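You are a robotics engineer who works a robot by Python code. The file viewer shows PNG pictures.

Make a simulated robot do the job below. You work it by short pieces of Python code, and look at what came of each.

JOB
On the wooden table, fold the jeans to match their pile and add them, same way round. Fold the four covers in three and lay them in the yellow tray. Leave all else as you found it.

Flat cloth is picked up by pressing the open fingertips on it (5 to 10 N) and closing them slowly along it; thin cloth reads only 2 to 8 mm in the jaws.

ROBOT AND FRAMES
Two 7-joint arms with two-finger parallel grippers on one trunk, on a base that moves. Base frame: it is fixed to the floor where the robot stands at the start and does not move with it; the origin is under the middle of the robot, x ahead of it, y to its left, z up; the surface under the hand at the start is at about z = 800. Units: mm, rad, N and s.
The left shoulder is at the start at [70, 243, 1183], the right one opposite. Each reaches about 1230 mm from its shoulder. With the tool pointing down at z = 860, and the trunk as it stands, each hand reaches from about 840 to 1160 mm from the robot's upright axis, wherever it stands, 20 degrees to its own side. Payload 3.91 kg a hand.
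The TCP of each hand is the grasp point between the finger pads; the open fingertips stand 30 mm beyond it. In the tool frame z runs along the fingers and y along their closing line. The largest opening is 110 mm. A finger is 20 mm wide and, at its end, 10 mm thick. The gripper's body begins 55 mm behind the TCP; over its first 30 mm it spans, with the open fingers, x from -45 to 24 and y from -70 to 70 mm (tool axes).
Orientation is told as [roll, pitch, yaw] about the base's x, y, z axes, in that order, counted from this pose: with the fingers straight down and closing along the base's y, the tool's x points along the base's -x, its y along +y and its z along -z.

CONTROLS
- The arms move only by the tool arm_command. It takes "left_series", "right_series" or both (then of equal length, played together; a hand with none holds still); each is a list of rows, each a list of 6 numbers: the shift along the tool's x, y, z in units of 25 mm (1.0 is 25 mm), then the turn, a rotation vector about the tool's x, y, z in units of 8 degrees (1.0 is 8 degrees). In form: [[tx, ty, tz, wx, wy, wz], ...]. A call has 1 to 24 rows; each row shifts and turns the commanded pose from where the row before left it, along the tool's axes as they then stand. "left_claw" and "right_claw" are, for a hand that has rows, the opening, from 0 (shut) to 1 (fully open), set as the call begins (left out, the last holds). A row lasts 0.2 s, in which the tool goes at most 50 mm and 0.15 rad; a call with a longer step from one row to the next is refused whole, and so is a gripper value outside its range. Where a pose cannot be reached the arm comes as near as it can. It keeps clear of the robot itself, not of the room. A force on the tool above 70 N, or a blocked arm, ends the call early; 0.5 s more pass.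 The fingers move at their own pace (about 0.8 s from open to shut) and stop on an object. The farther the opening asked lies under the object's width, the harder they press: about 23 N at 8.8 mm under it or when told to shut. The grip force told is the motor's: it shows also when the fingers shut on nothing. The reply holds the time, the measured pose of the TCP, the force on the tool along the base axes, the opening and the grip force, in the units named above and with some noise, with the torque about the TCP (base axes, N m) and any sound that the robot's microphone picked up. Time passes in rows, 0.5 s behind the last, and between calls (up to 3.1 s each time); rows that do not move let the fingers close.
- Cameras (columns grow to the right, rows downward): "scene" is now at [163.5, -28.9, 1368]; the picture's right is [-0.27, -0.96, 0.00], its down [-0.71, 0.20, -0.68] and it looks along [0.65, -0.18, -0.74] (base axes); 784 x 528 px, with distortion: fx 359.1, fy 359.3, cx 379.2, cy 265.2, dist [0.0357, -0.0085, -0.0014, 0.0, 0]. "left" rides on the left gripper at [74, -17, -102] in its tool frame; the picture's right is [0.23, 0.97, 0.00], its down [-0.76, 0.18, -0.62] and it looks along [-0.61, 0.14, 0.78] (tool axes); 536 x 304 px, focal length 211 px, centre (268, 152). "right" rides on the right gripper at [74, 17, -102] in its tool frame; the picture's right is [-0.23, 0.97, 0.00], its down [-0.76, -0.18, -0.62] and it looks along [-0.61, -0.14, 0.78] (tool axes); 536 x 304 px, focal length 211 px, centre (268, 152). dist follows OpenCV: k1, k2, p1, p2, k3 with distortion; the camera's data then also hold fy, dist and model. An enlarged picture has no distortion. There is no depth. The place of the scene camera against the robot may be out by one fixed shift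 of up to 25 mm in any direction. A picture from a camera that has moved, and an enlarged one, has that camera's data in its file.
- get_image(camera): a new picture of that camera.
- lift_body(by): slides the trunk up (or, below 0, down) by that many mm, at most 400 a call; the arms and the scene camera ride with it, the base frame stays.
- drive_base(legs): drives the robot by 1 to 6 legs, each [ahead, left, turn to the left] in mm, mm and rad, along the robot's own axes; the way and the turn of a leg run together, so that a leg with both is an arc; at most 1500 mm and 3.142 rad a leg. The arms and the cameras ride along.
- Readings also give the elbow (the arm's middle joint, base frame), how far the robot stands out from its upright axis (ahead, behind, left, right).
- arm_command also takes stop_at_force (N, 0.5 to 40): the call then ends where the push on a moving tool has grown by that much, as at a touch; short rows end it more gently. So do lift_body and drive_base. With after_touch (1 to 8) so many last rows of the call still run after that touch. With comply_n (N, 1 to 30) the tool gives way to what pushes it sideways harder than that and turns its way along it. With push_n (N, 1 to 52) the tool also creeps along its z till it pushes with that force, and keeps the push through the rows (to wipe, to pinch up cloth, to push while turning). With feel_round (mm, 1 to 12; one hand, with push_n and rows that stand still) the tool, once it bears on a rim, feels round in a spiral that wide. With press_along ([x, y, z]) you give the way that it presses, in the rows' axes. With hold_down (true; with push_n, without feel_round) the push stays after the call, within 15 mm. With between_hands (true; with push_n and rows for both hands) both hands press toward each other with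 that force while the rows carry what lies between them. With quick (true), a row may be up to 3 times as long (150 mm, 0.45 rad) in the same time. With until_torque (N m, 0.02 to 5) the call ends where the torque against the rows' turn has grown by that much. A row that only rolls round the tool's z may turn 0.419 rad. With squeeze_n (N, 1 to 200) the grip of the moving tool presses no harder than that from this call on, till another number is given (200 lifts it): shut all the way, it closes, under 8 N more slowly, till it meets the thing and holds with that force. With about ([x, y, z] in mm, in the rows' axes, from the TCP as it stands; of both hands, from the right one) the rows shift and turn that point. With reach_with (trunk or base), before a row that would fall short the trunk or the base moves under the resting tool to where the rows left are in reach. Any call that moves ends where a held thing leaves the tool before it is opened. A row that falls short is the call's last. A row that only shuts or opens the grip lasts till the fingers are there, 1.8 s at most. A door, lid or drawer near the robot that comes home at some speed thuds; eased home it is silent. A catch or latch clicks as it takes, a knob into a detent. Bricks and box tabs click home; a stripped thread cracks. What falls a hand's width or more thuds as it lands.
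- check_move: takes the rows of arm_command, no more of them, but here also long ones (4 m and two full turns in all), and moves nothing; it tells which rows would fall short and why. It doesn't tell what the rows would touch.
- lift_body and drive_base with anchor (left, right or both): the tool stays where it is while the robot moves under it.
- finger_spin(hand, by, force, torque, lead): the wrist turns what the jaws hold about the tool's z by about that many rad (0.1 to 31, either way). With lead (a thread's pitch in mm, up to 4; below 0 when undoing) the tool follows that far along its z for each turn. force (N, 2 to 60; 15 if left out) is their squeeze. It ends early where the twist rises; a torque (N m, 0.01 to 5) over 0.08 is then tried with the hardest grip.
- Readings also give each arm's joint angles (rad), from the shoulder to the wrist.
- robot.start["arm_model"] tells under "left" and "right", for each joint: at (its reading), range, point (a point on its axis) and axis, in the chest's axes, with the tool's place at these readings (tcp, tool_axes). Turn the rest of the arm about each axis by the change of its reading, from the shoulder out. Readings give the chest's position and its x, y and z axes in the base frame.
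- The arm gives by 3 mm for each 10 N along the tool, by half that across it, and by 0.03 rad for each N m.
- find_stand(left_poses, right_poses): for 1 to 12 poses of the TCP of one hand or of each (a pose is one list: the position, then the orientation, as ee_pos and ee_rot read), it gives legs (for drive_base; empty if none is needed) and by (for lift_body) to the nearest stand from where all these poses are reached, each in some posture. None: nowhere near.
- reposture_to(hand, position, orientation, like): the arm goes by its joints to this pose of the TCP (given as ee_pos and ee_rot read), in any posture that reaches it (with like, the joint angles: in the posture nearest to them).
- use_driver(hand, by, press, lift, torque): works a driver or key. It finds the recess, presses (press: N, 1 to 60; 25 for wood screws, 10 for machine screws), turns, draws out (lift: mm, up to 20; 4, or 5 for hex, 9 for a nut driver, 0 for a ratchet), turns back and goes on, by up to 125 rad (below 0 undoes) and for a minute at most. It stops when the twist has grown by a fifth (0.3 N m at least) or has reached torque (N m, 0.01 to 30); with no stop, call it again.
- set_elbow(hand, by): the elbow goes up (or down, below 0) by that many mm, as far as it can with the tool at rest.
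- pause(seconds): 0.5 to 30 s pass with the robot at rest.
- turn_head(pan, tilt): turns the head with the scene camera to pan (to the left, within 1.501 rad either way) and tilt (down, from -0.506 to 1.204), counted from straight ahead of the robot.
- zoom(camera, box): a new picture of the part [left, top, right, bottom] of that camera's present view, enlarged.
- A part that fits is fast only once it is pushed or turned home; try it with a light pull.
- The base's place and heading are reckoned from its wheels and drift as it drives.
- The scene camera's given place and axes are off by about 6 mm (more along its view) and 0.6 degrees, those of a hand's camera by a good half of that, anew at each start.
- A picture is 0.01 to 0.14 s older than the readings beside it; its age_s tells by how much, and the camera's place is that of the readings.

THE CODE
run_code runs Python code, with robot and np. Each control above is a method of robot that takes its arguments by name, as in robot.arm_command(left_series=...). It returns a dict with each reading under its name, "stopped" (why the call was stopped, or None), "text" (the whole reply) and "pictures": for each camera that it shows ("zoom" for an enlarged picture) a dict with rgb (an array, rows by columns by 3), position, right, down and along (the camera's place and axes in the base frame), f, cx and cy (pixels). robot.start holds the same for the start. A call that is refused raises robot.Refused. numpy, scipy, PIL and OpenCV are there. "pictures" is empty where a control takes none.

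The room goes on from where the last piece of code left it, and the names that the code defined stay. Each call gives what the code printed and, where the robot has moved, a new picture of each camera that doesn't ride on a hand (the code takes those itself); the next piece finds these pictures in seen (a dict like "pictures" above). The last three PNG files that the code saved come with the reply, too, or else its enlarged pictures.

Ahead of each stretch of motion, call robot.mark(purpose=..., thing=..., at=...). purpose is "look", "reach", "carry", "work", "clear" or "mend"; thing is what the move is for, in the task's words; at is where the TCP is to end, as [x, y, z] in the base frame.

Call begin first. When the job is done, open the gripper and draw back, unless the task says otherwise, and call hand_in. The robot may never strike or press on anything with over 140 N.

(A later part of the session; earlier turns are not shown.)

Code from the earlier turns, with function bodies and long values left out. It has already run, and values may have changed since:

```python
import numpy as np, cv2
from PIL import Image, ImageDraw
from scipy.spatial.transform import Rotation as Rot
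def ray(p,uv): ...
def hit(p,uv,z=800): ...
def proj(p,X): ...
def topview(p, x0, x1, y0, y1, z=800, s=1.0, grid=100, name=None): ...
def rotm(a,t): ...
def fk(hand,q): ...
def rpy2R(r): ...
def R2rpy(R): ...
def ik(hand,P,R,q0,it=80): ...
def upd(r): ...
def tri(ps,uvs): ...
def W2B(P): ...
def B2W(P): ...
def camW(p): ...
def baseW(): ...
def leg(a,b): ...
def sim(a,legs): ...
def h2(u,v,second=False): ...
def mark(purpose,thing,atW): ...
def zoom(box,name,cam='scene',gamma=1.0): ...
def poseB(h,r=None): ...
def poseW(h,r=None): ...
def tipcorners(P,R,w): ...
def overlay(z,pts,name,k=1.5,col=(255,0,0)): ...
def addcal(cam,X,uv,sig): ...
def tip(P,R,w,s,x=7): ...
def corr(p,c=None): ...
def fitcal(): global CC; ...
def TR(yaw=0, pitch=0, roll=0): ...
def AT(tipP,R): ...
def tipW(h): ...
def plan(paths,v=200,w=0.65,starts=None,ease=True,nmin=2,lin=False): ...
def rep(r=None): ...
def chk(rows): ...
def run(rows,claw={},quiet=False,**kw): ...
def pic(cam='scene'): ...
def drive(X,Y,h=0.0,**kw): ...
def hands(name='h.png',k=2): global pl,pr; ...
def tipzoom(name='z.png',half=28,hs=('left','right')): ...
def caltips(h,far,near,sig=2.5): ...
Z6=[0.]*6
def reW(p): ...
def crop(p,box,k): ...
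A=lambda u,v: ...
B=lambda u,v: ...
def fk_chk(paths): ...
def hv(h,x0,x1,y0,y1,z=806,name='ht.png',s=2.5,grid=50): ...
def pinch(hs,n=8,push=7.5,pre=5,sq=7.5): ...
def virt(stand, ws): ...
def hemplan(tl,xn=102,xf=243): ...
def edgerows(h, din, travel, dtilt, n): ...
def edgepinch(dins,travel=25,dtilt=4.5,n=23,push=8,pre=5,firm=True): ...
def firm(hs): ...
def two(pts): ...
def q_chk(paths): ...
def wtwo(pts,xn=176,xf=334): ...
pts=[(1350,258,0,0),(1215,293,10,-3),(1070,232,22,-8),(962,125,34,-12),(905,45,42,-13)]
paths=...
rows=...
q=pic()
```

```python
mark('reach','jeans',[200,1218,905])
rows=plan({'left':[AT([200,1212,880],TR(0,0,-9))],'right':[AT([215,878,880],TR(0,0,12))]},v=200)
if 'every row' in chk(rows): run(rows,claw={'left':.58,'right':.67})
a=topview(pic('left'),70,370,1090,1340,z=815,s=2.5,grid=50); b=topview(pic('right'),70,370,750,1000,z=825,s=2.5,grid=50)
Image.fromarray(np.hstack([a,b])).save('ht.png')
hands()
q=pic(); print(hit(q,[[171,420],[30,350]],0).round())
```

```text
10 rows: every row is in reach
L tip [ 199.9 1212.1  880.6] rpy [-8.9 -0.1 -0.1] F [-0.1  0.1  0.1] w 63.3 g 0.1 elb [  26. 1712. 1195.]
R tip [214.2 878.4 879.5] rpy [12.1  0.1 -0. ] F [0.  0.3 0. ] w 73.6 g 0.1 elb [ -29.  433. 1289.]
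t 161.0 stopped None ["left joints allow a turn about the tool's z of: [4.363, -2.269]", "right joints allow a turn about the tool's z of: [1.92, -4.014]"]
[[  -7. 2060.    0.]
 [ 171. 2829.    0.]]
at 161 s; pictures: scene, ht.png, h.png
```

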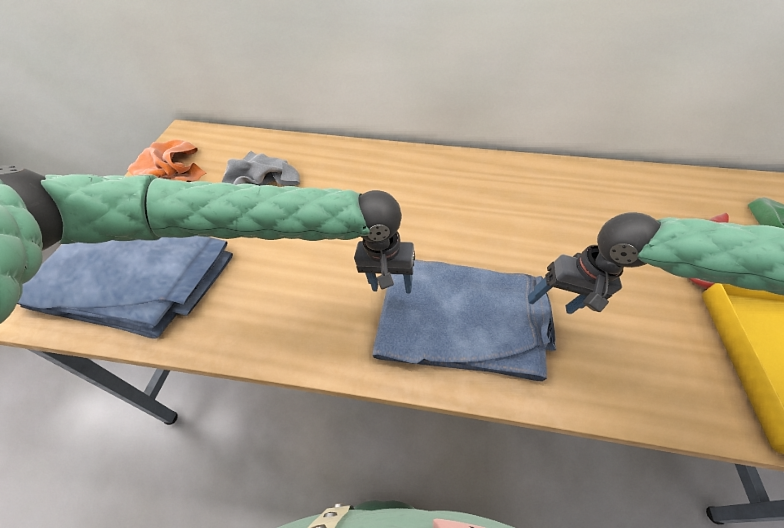

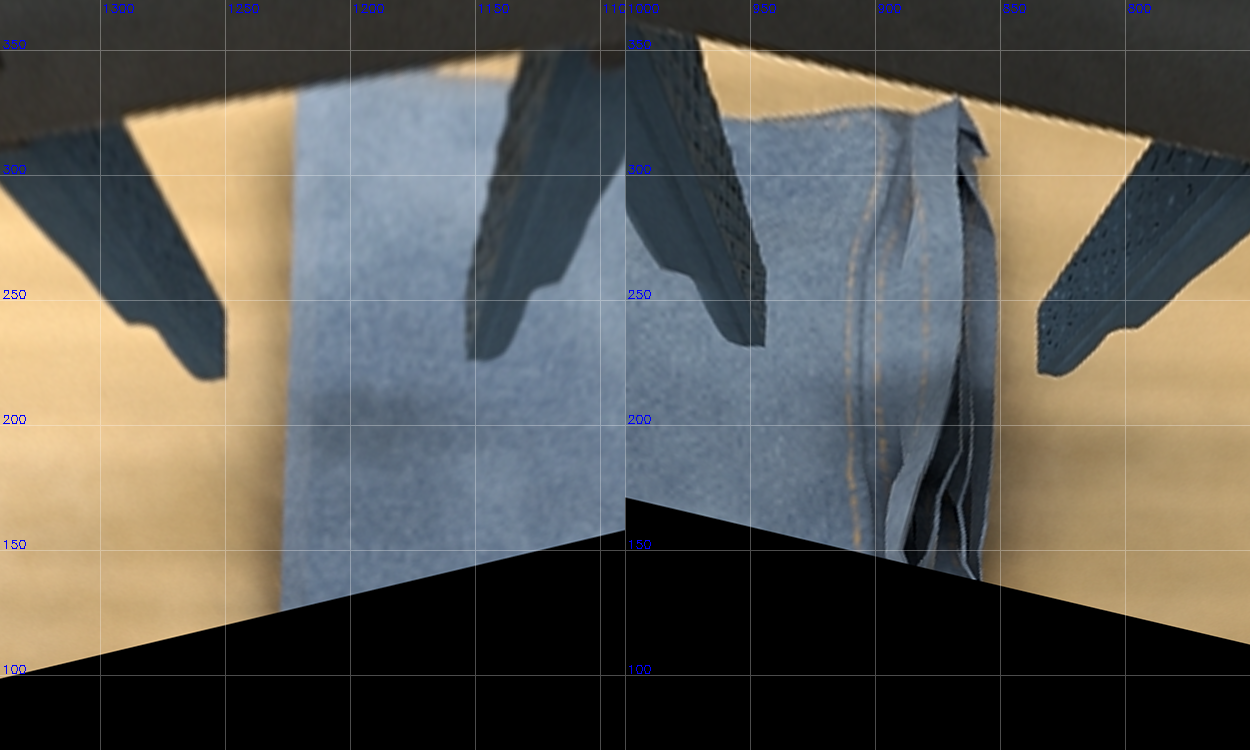

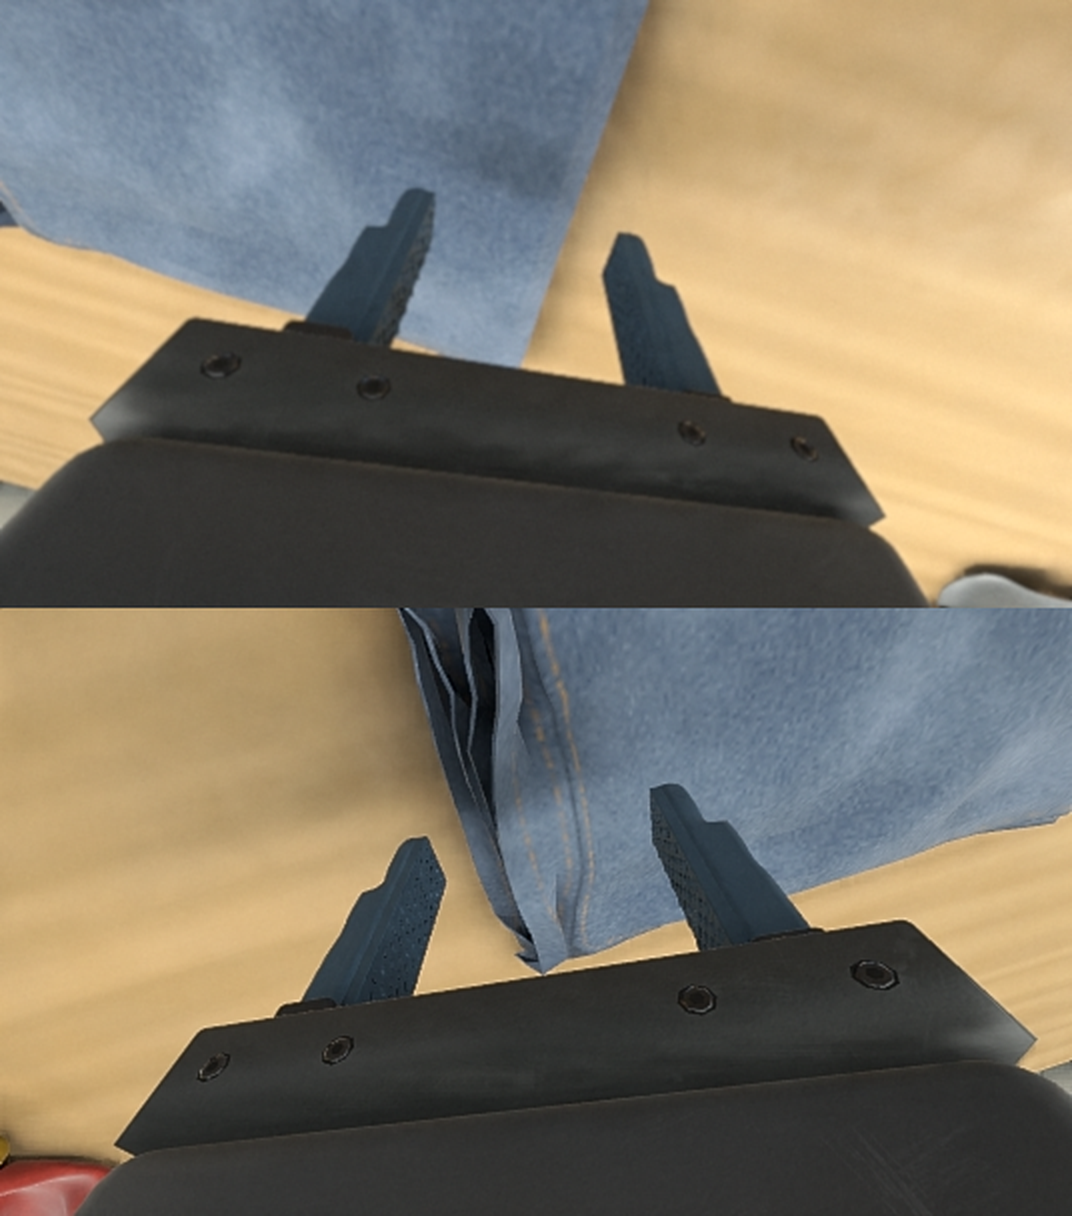

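```python
mark('reach','jeans',[200,1216,842])
run(plan({'left':[AT([200,1211,815],TR(0,0,-9))],'right':[AT([215,879,818],TR(0,0,12))]},v=90),quiet=True)
mark('work','jeans',[200,1195,838])
run({h:[Z6]*5 for h in('left','right')},push_n=8)
run({'left':edgerows('left',[0,-1,0],24,11,23),'right':edgerows('right',[0,1,0],25,13,23)},claw={'left':0,'right':0},push_n=8,squeeze_n=7.5)
hands()
zoom([360,240,570,390],'z.png',gamma=.75);
```

```text
L tip [ 199.7 1210.6  809.3] rpy [-8.9  0.1 -0.1] F [-0.7  1.1  3.2] w 63.1 g 0.1 elb [  18. 1698. 1161.]
R tip [214.6 881.1 810.2] rpy [12.3  0.1  0.1] F [ 0.  -0.5  2.6] w 73.6 g 0.0 elb [ -15.  448. 1258.]
t 163.8 stopped None ['left_mean force: [0.56, 0.38, 1.9]', 'right_mean force: [-0.24, 0.21, 1.41]', "left joints allow a turn about the tool's z of: [4.538, -2.793]", "right joints allow a turn about the tool's z of: [1.92, -4.189]"]
L tip [ 200.2 1187.   807.3] rpy [-19.7   0.    0.2] F [-1.8  4.9  8.2] w 22.3 g 4.4 elb [  -3. 1707. 1139.]
R tip [215.  904.7 810.4] rpy [24.9 -0.1  0.4] F [ 0.4 -4.7  7.5] w 28.5 g 5.2 elb [ -28.  441. 1254.]
t 169.1 stopped None ["left joints allow a turn about the tool's z of: [4.538, -2.618]", "right joints allow a turn about the tool's z of: [2.094, -3.84]"]
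at 169 s; pictures: scene, h.png, z.png
```

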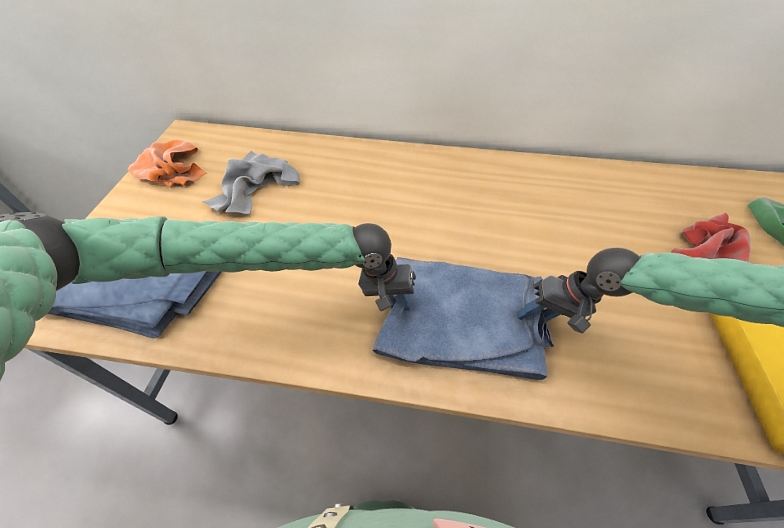

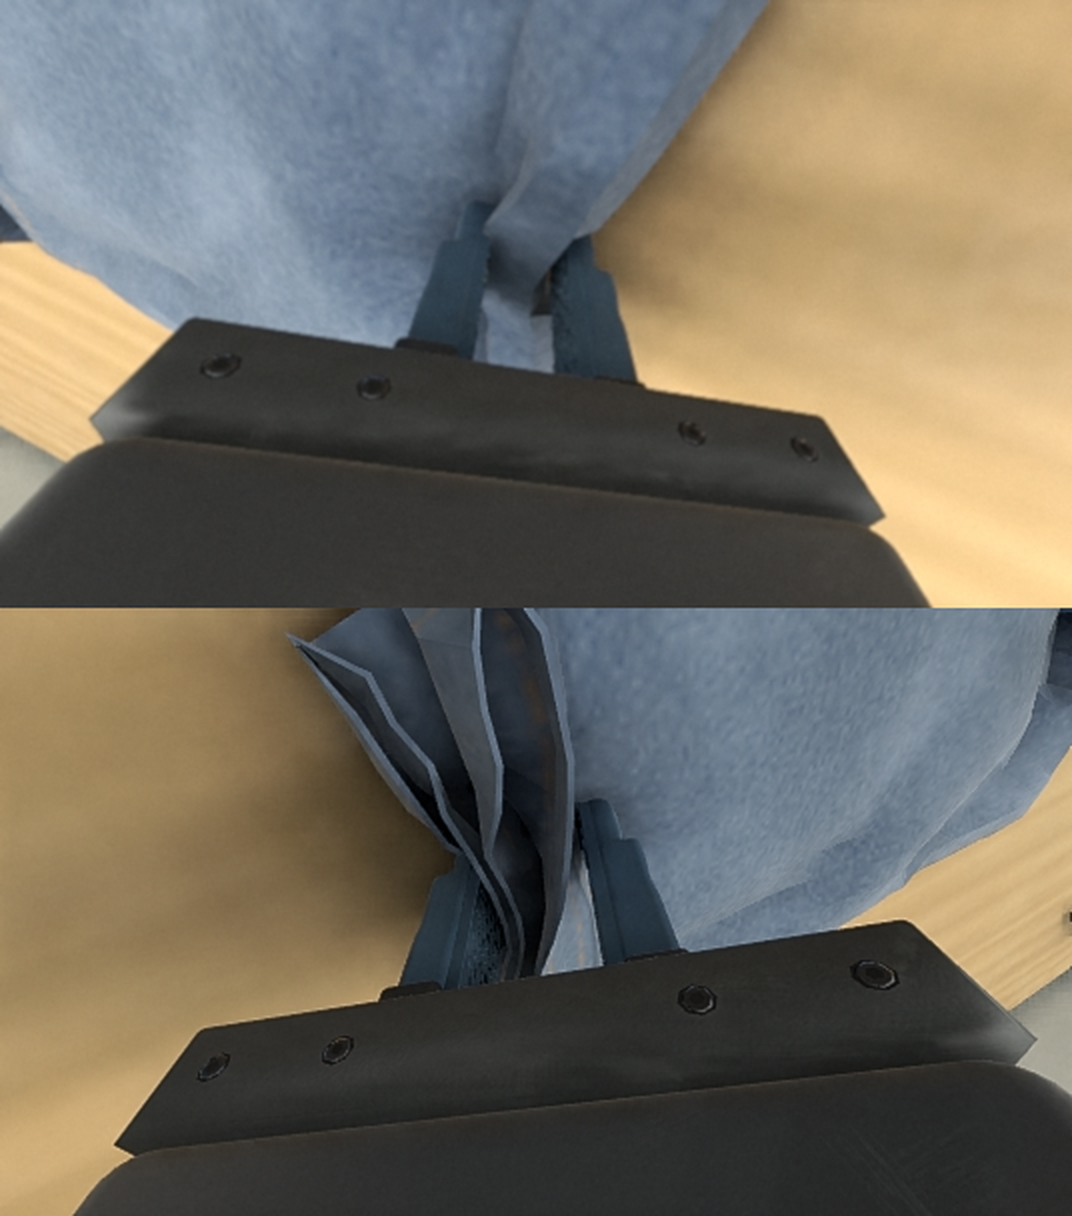

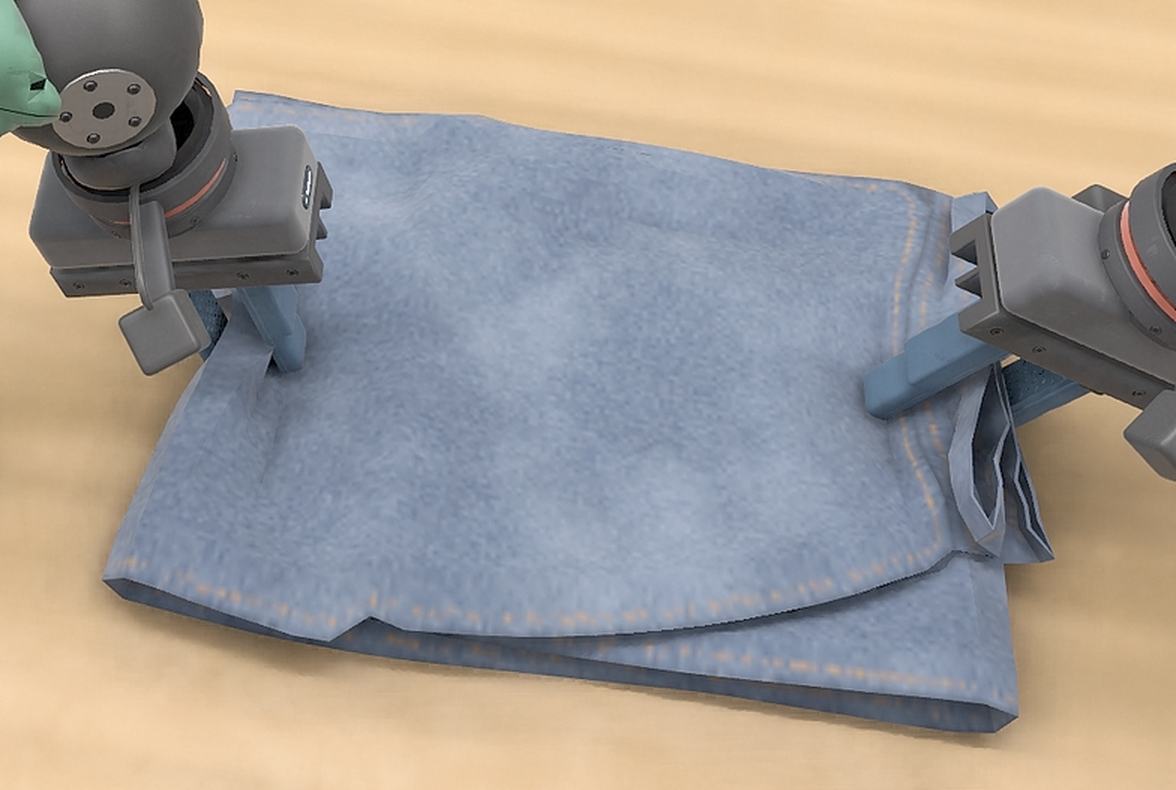

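```python
mark('carry','jeans',[200,1195,940])
run({h:[Z6]*3 for h in('left','right')},claw={'left':0,'right':0},squeeze_n=200)
run(plan({'left':[AT([200,1182,850],TR(0,0,-28)),AT([200,1174,915],TR(0,0,-38))],'right':[AT([215,910,852],TR(0,0,31)),AT([215,918,917],TR(0,0,38))]},v=80))
hands()
zoom([350,220,580,390],'z.png',gamma=.75);
```

```text
L tip [ 200.1 1186.1  809.8] rpy [-20.3   0.    0.3] F [ 1.2  1.5 12.2] w 11.2 g 21.5 elb [  -4. 1708. 1139.]
R tip [214.4 905.8 812.5] rpy [25.5 -0.1  0.5] F [-1.  -2.  12.5] w 18.4 g 21.3 elb [ -29.  441. 1254.]
t 170.6 stopped None ['left_mean force: [2.27, -1.24, 10.26]', 'right_mean force: [-2.98, 1.31, 10.69]', "left joints allow a turn about the tool's z of: [4.538, -2.618]", "right joints allow a turn about the tool's z of: [2.094, -3.84]"]
L tip [ 200.2 1173.2  910. ] rpy [-37.7   0.   -0.1] F [-0.8 -1.9 -2.8] w 9.6 g 18.2 elb [ -36. 1750. 1154.]
R tip [215.7 919.3 913. ] rpy [37.7 -0.1 -0.3] F [-0.3  1.9 -3.1] w 15.8 g 15.2 elb [ -66.  414. 1290.]
t 172.6 stopped None ["left joints allow a turn about the tool's z of: [4.014, -2.094]", "right joints allow a turn about the tool's z of: [2.269, -3.665]"]
at 173 s; pictures: scene, h.png, z.png
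```

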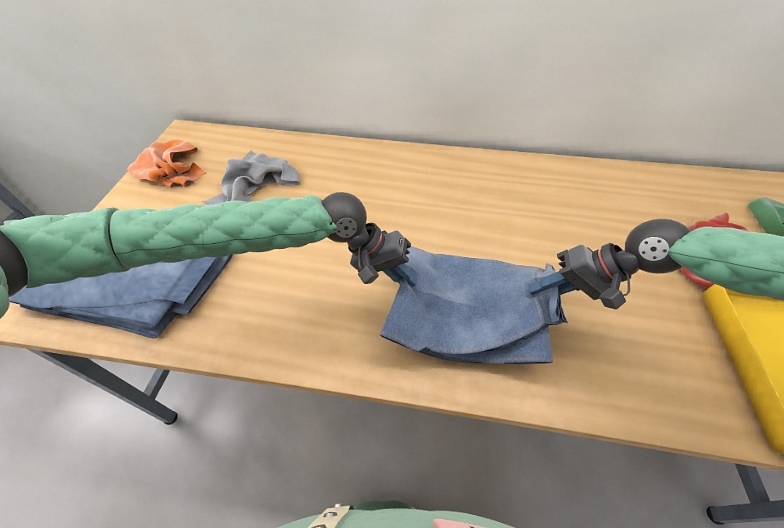

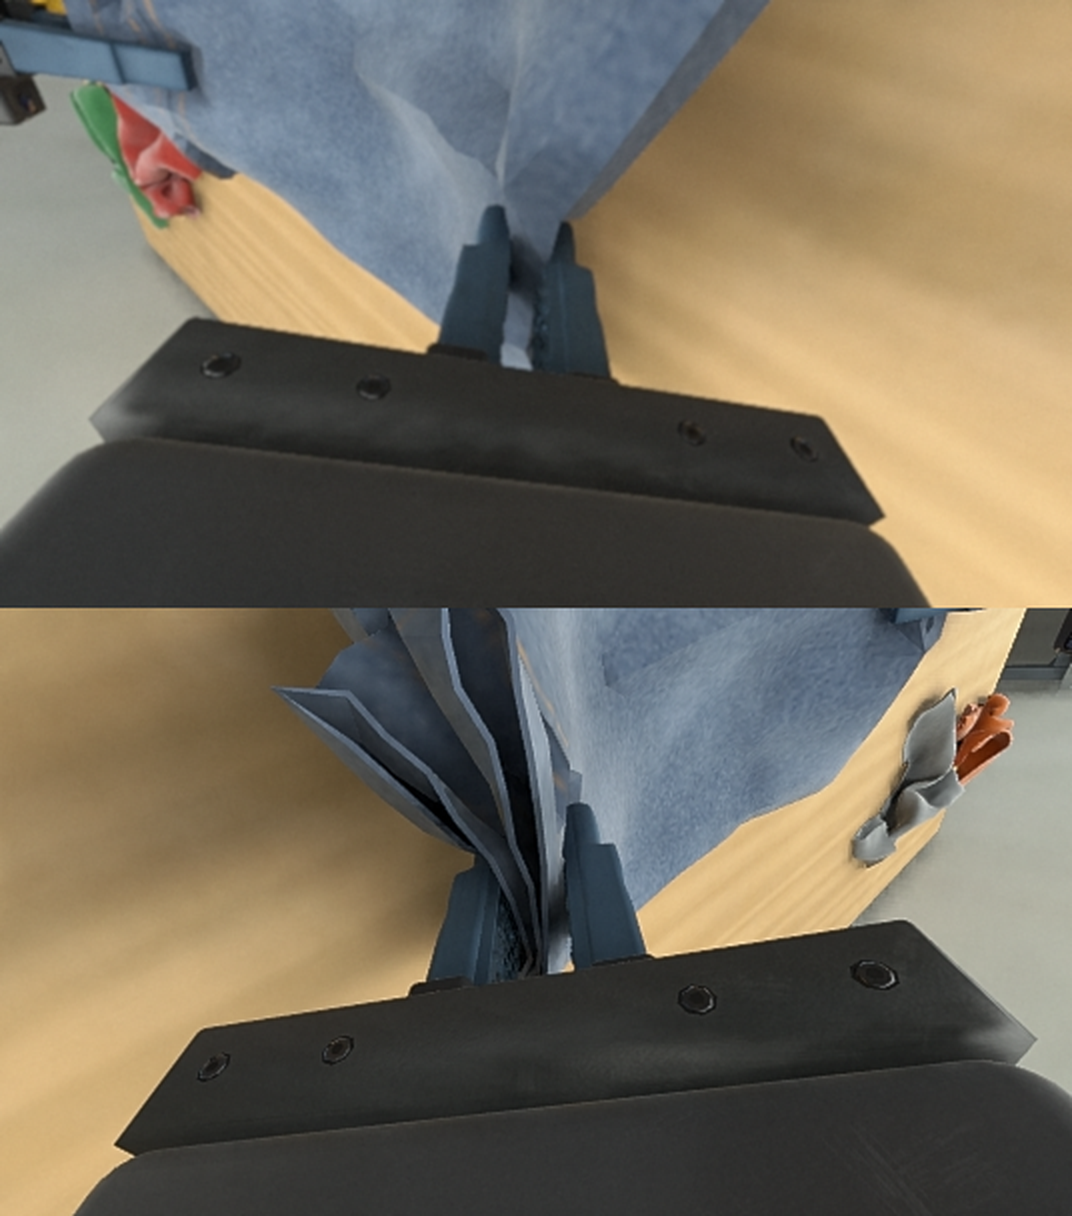

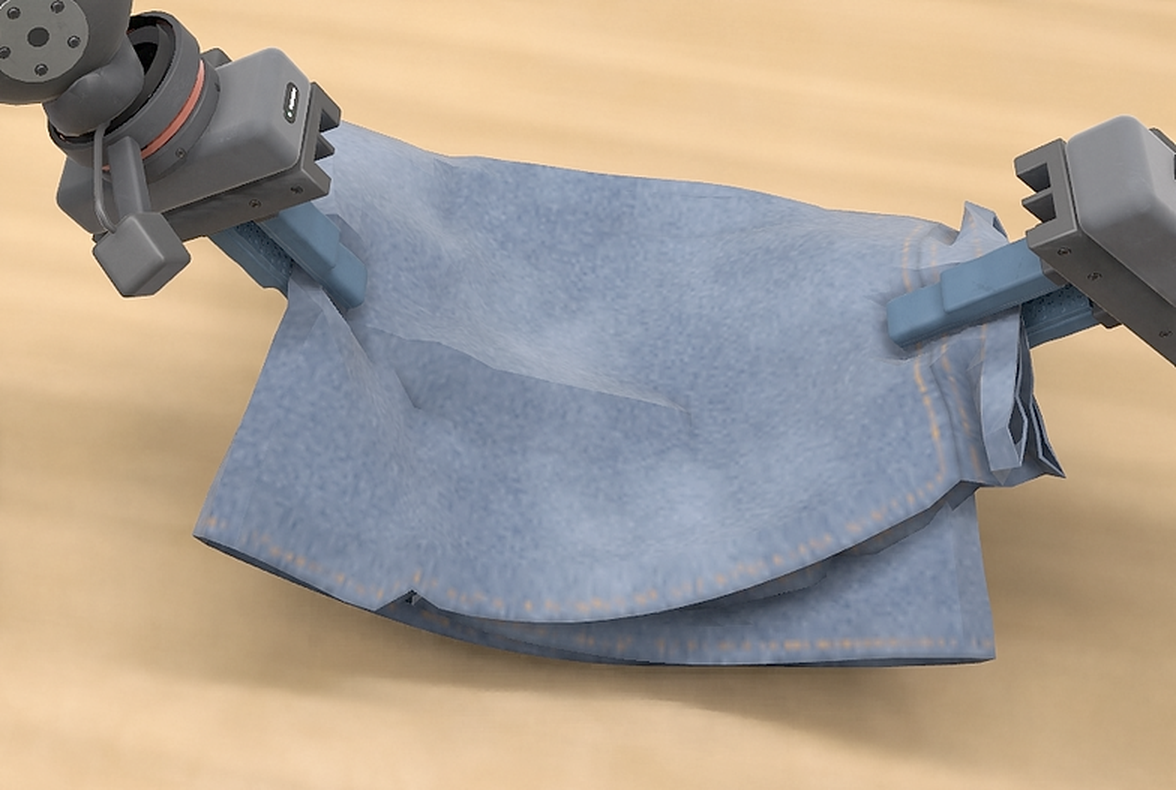

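```python
mark('carry','jeans',[200,1765,1000])
run(plan({'left':[AT([200,1177,975],TR(0,0,-38))],'right':[AT([215,915,977],TR(0,0,38))]},v=100),quiet=True)
drive(-400,1690,.12); rep()
q=pic(); topview(q,-50,800,1350,2250,z=840,s=1.2,grid=50,name='top0.png');
```

```text
base [-4.017210e+02  1.690442e+03  1.210000e-01] None []
L tip [ 191.2 1721.6  974.4] rpy [-38.3   0.4  -2.2] F [-0.5 -1.9 -3. ] w 9.4 g 17.6 elb [ -17. 2311. 1182.]
R tip [ 196.4 1459.9  976.7] rpy [37.7  0.  -1.9] F [-0.5  2.  -2.6] w 15.6 g 15.3 elb [-119.  957. 1316.]
at 178 s; pictures: scene, top0.png
```

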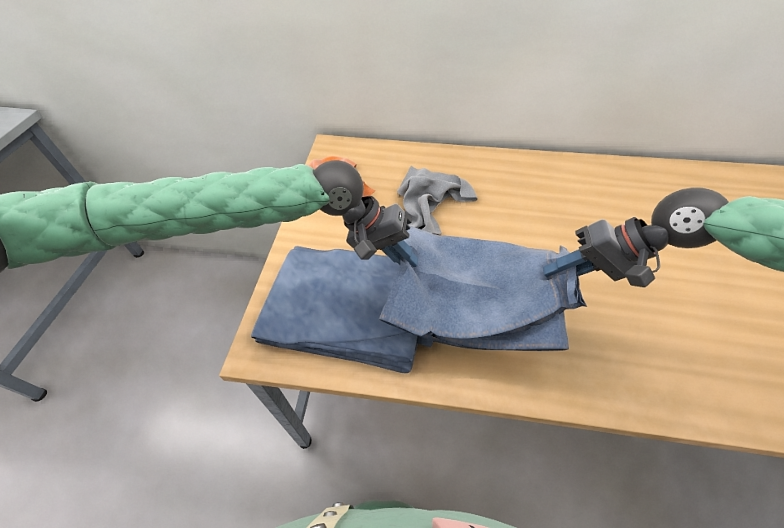

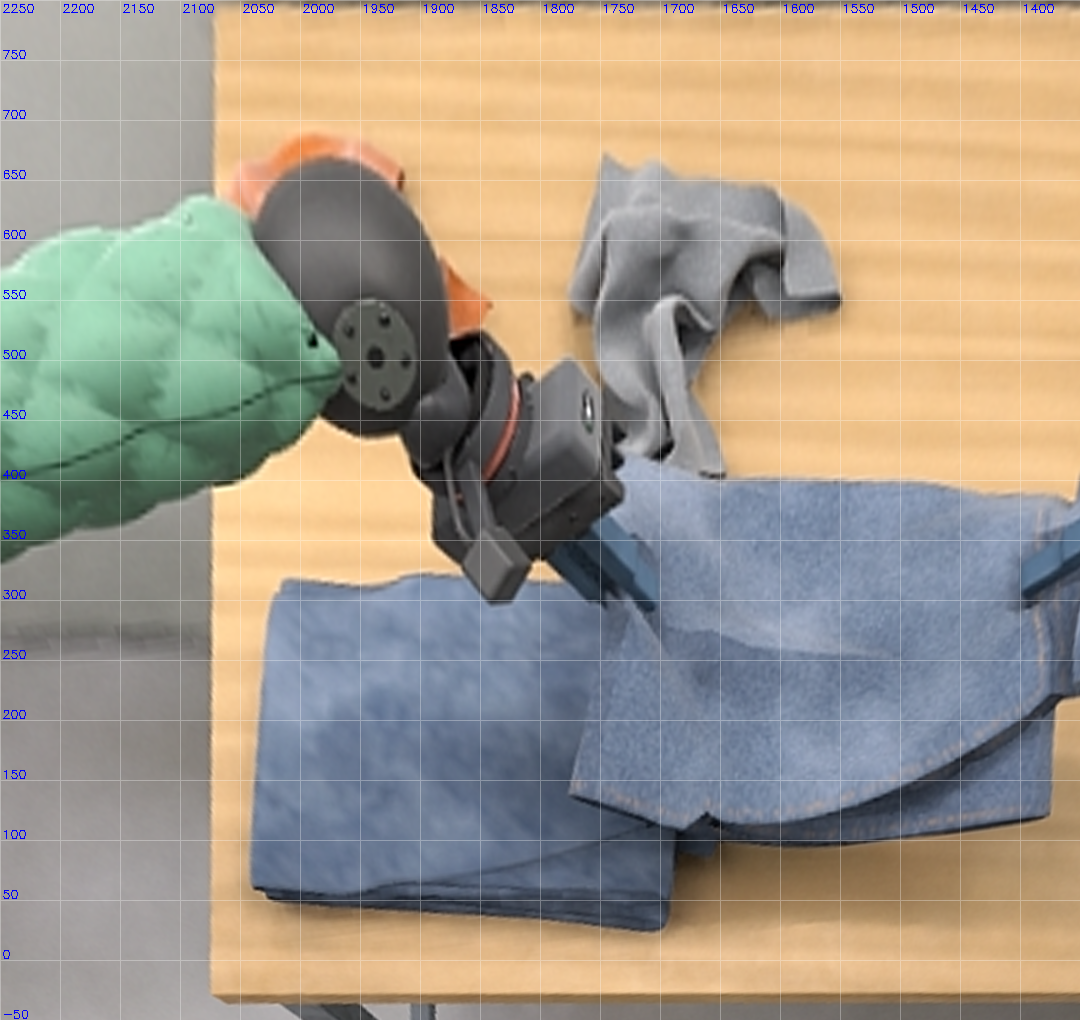

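```python
mark('carry','jeans',[189,2025,885])
def RR(t): return Rot.from_euler('z',-3.3,degrees=True).as_matrix()@TR(0,0,t)
rows=plan({'left':[AT([190,1940,972],RR(-38)),AT([189,1994,935],RR(-40)),AT([189,2000,890],RR(-44)),AT([189,2005,867],RR(-46))],
           'right':[AT([189,1678,974],RR(38)),AT([188,1731,937],RR(40)),AT([188,1726,892],RR(44)),AT([188,1722,869],RR(46))]},v=130)
if 'every row' in chk(rows): run(rows)
q=pic(); topview(q,-50,500,1550,2200,z=855,s=1.6,grid=50,name='top0.png');
zoom([230,220,460,390],'z.png',gamma=.75);
hands()
```

```text
15 rows: every row is in reach
L tip [ 188.7 2003.6  869.4] rpy [-46.5  -0.3  -3.3] F [-0.8 -3.1  6.9] w 9.6 g 18.3 elb [-194. 2426. 1203.]
R tip [ 185.9 1720.5  873.6] rpy [46.8  0.2 -3.3] F [-4.8 -0.1 14.1] w 15.8 g 15.8 elb [  35. 1098. 1165.]
t 181.9 stopped None ["left joints allow a turn about the tool's z of: [3.142, -3.316]", "right joints allow a turn about the tool's z of: [1.92, -6.283]"]
at 182 s; pictures: scene, top0.png, z.png, h.png
```

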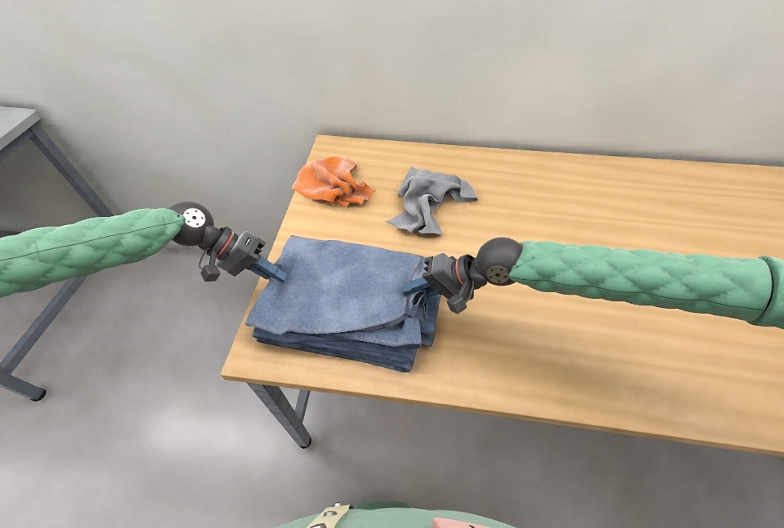

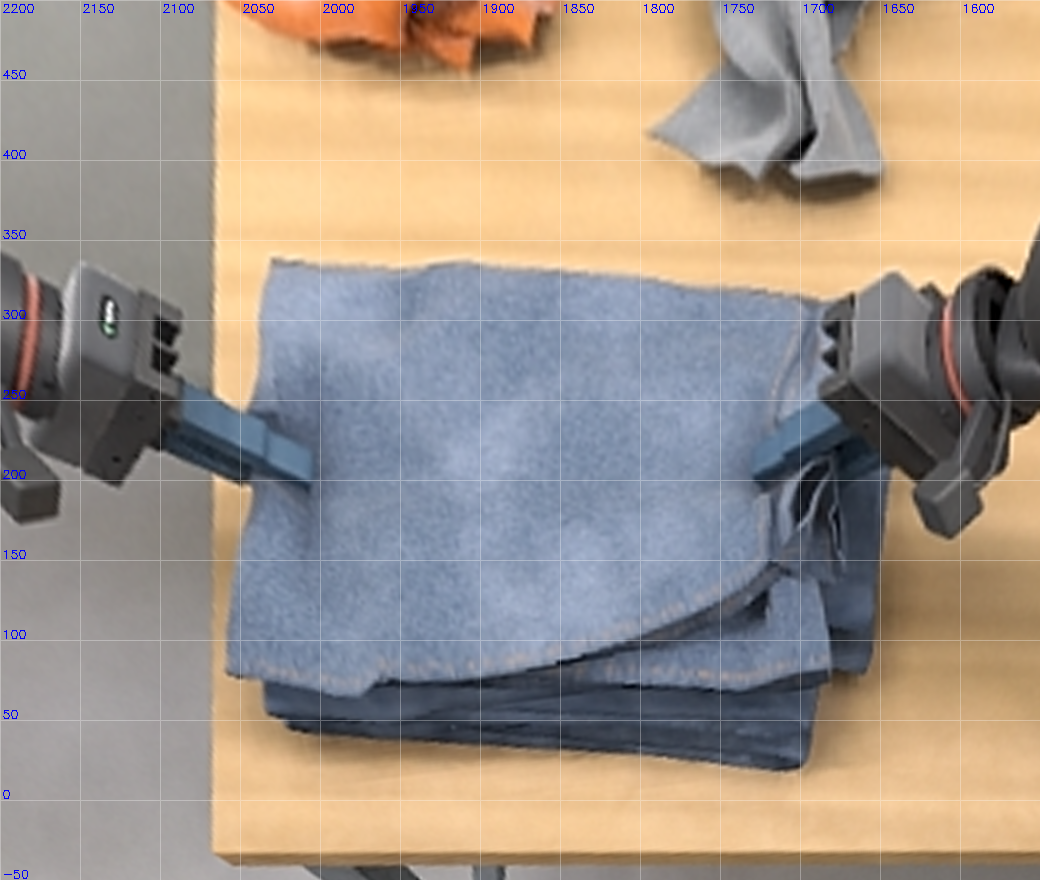

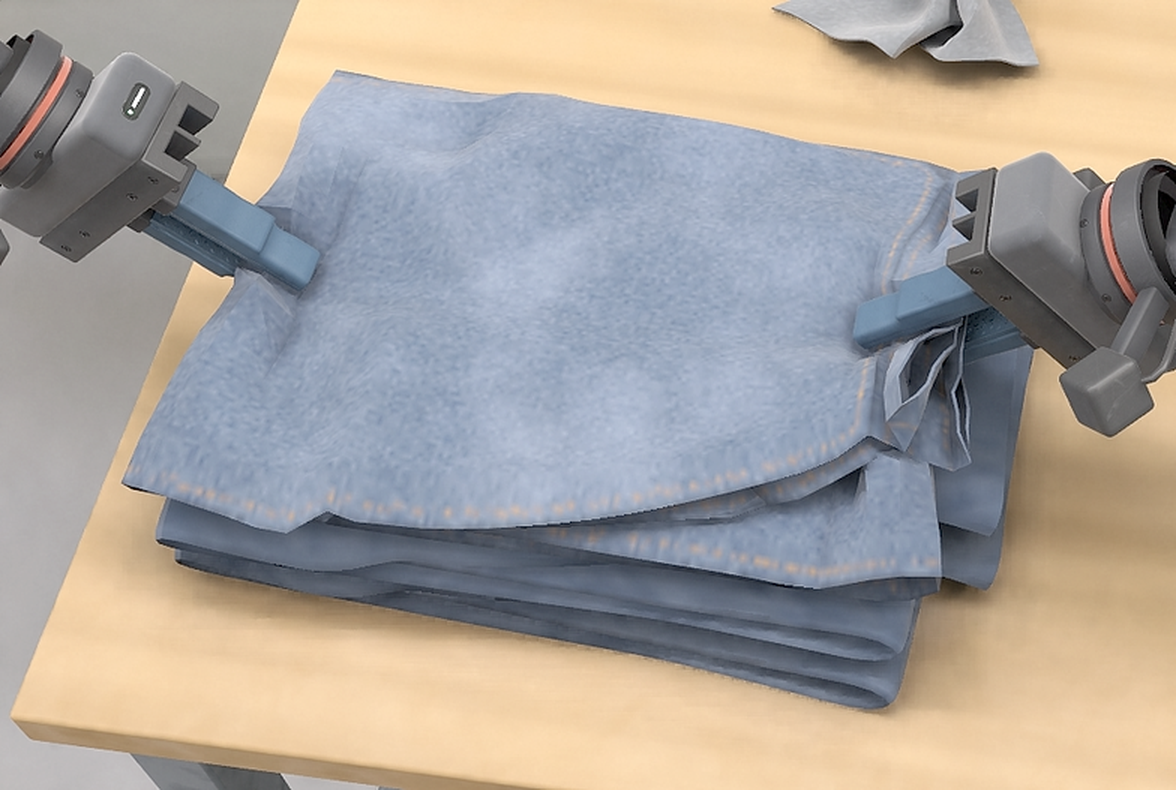

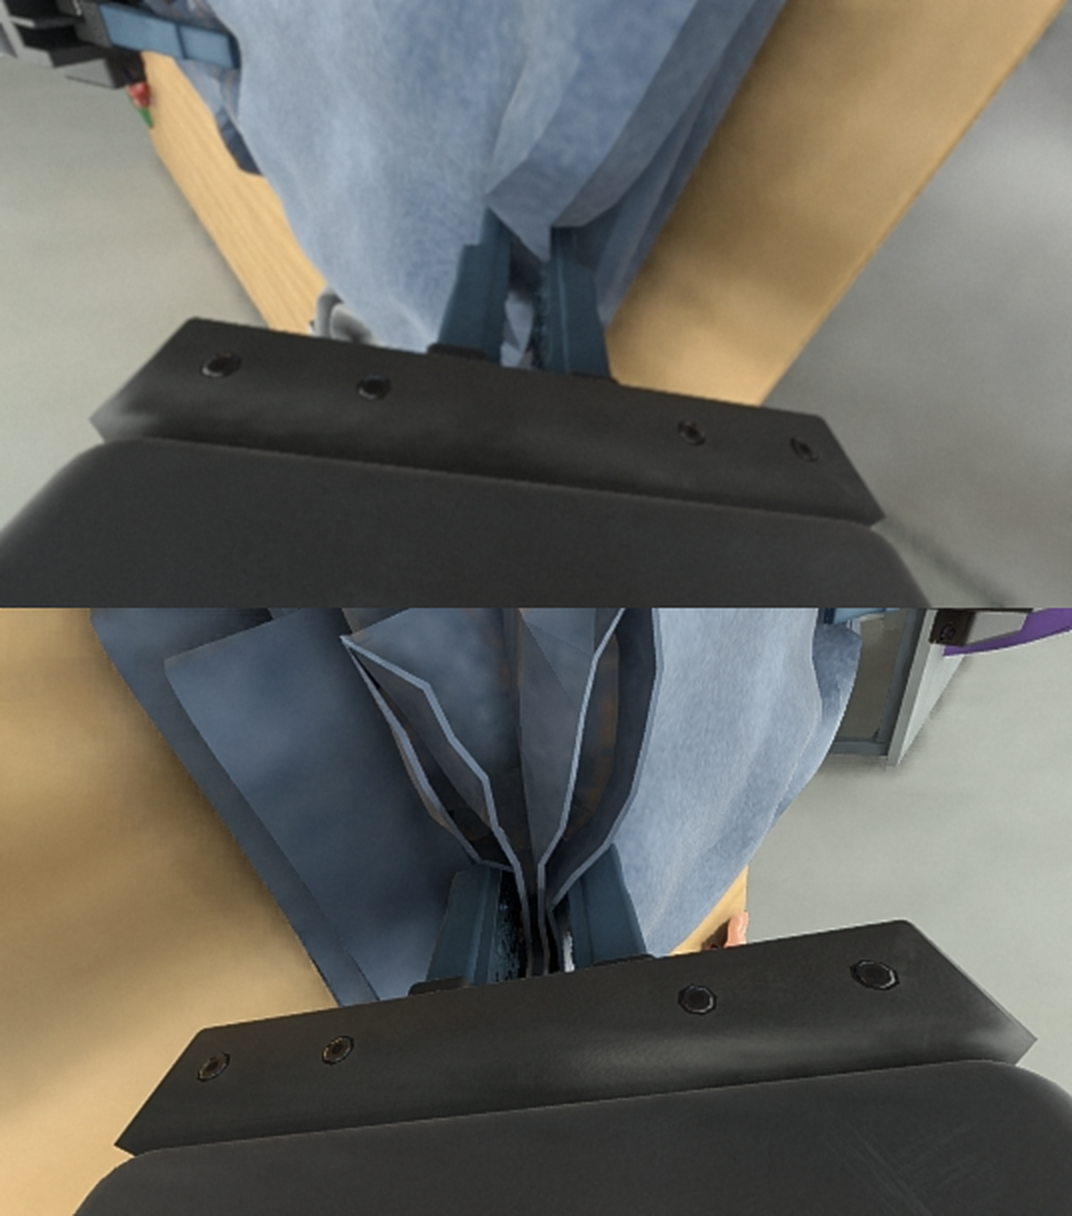

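```python
mark('carry','jeans',[178,2028,906])
run(plan({'left':[AT([178,2006,886],RR(-48))],'right':[AT([176,1719,891],RR(48))]},v=50))
mark('clear','jeans',[180,2110,980])
run({'left':[Z6],'right':[Z6]},claw={'left':.28,'right':.33},quiet=True)
run(plan({'left':[AT([180,2040,899],RR(-50)),AT([183,2075,925],RR(-45)),AT([200,2085,975],RR(-25))],
          'right':[AT([174,1685,903],RR(50)),AT([172,1645,928],RR(45)),AT([190,1600,975],RR(25))]},v=130))
q=pic(); topview(q,-50,500,1550,2200,z=880,s=1.6,grid=50,name='top0.png');
zoom([230,220,460,390],'z.png',gamma=.75);
hands()
```

```text
L tip [ 178.5 2005.   883.6] rpy [-47.5   0.   -3.1] F [ 0.8 -5.  -0.2] w 9.6 g 17.6 elb [-207. 2434. 1210.]
R tip [ 178.6 1720.3  886.9] rpy [47.6 -0.5 -3.5] F [2.3 3.5 0.4] w 13.7 g 23.0 elb [  28. 1091. 1166.]
t 183.7 stopped None ["left joints allow a turn about the tool's z of: [3.142, -2.967]", "right joints allow a turn about the tool's z of: [1.92, -6.283]"]
L tip [ 199.5 2087.   975.4] rpy [-25.    0.   -3.5] F [-0.8 -0.2  0.2] w 30.4 g 0.1 elb [-211. 2453. 1278.]
R tip [ 188.6 1600.   974.6] rpy [24.9  0.  -3.5] F [-0.   0.2  0.4] w 36.4 g 0.1 elb [  15. 1039. 1264.]
t 192.6 stopped None ["left joints allow a turn about the tool's z of: [3.491, -2.443]", "right joints allow a turn about the tool's z of: [1.745, -4.363]"]
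at 193 s; pictures: scene, top0.png, z.png, h.png
```

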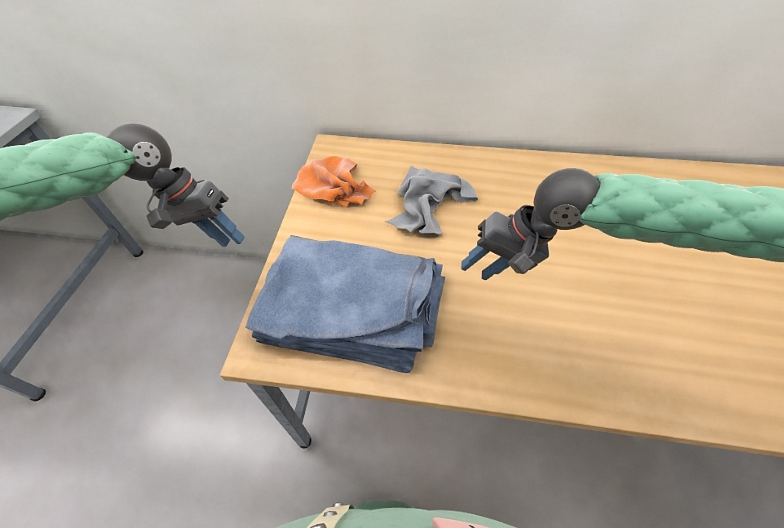

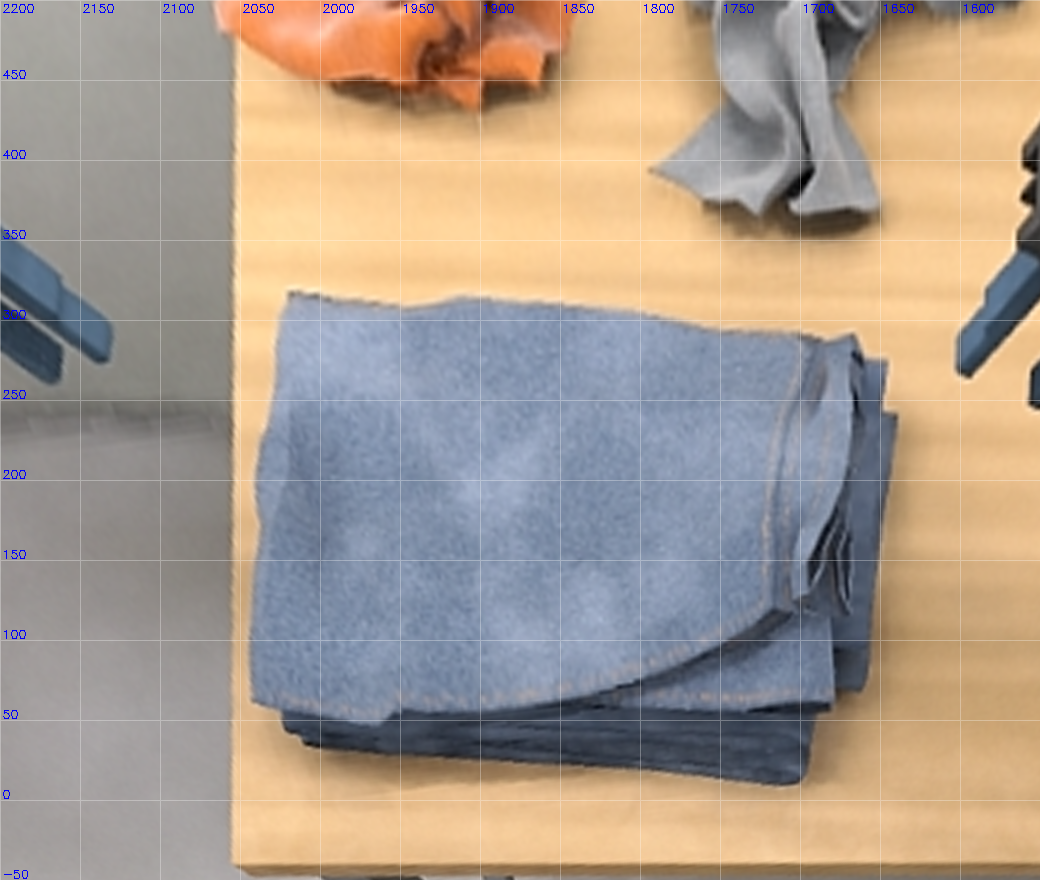

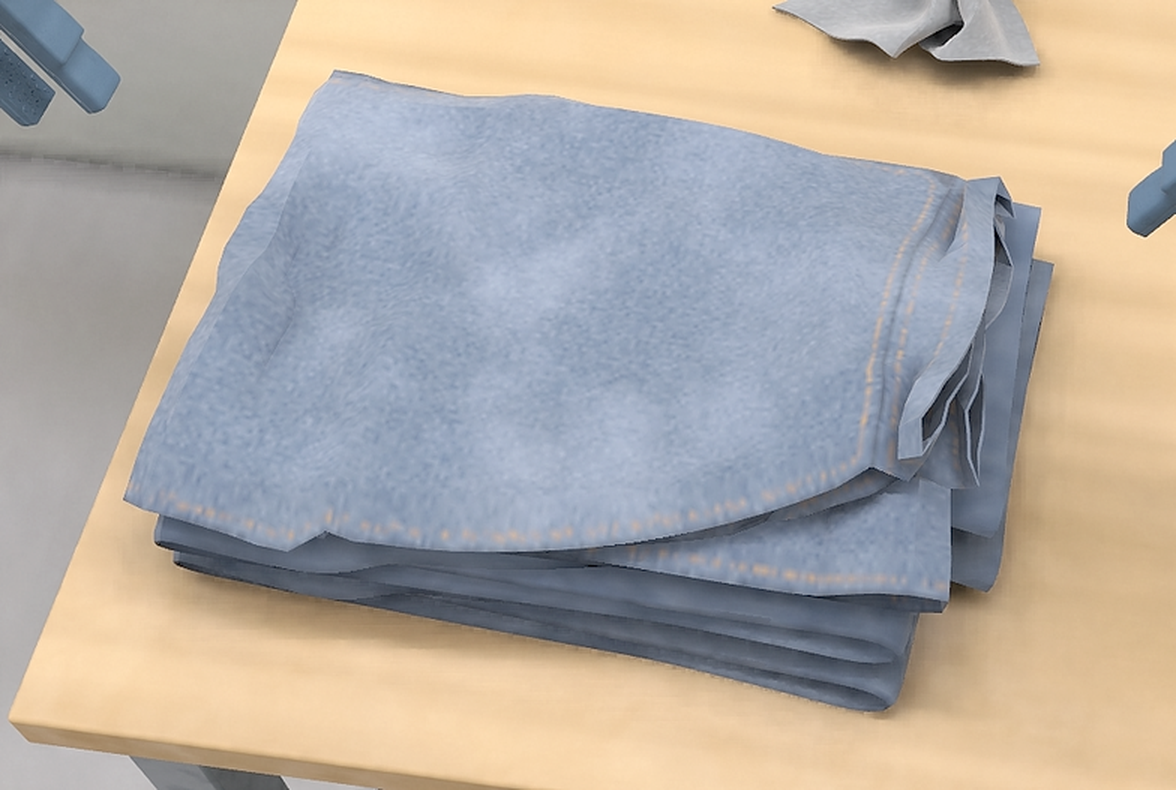

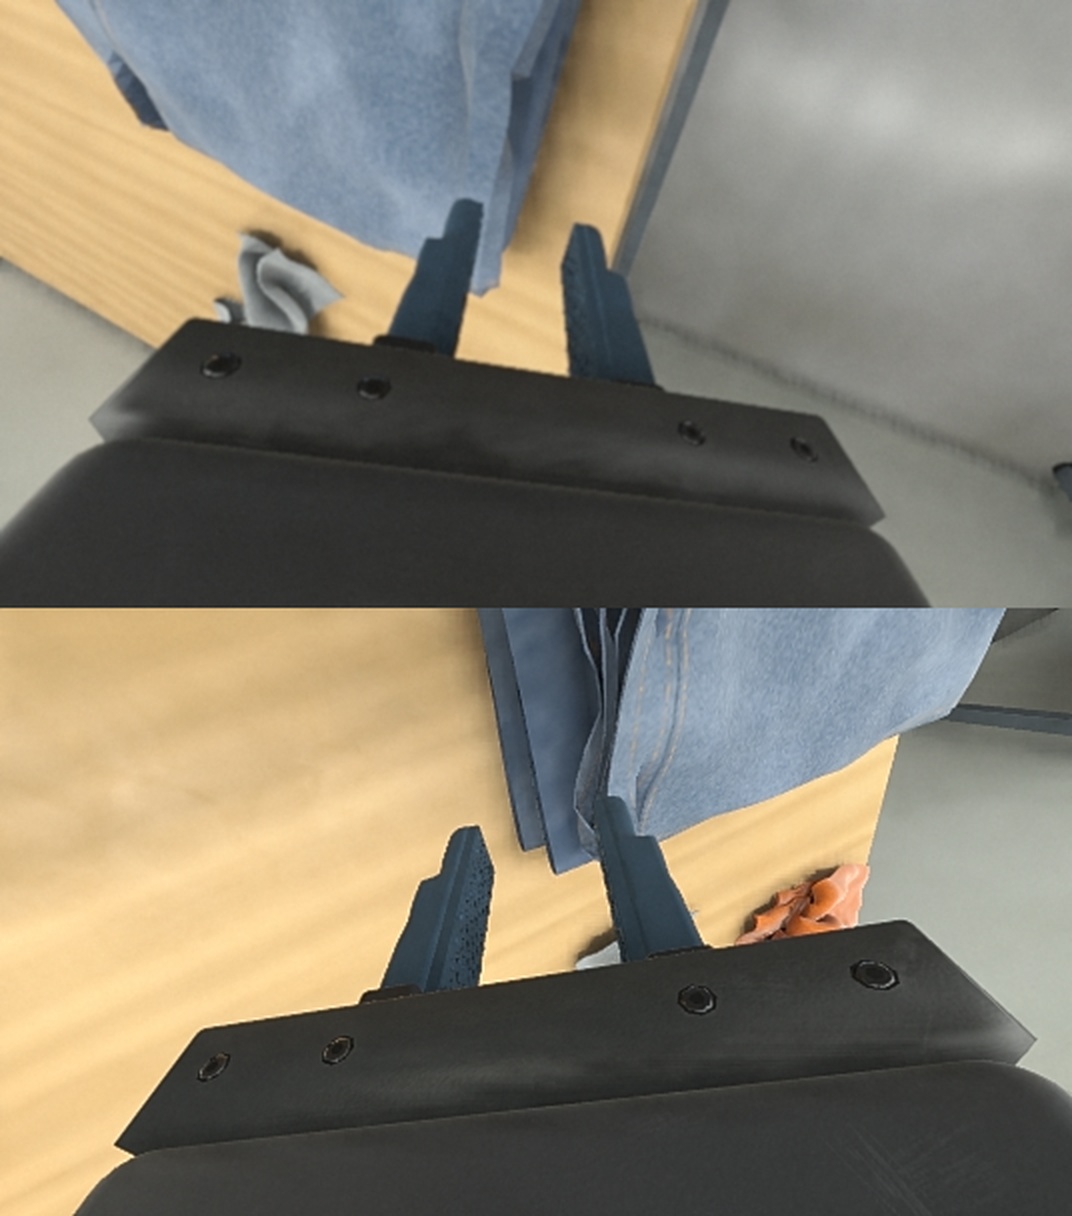

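```python
zs=corr(zoom([385,245,465,355],'z.png',gamma=.75))
zr=zoom([230,0,380,140],'z2.png',cam='right',gamma=.75)
zc=corr(zoom([280,140,490,250],'z3.png',gamma=.9))
```

```text
at 193 s; pictures: z.png, z2.png, z3.png
```

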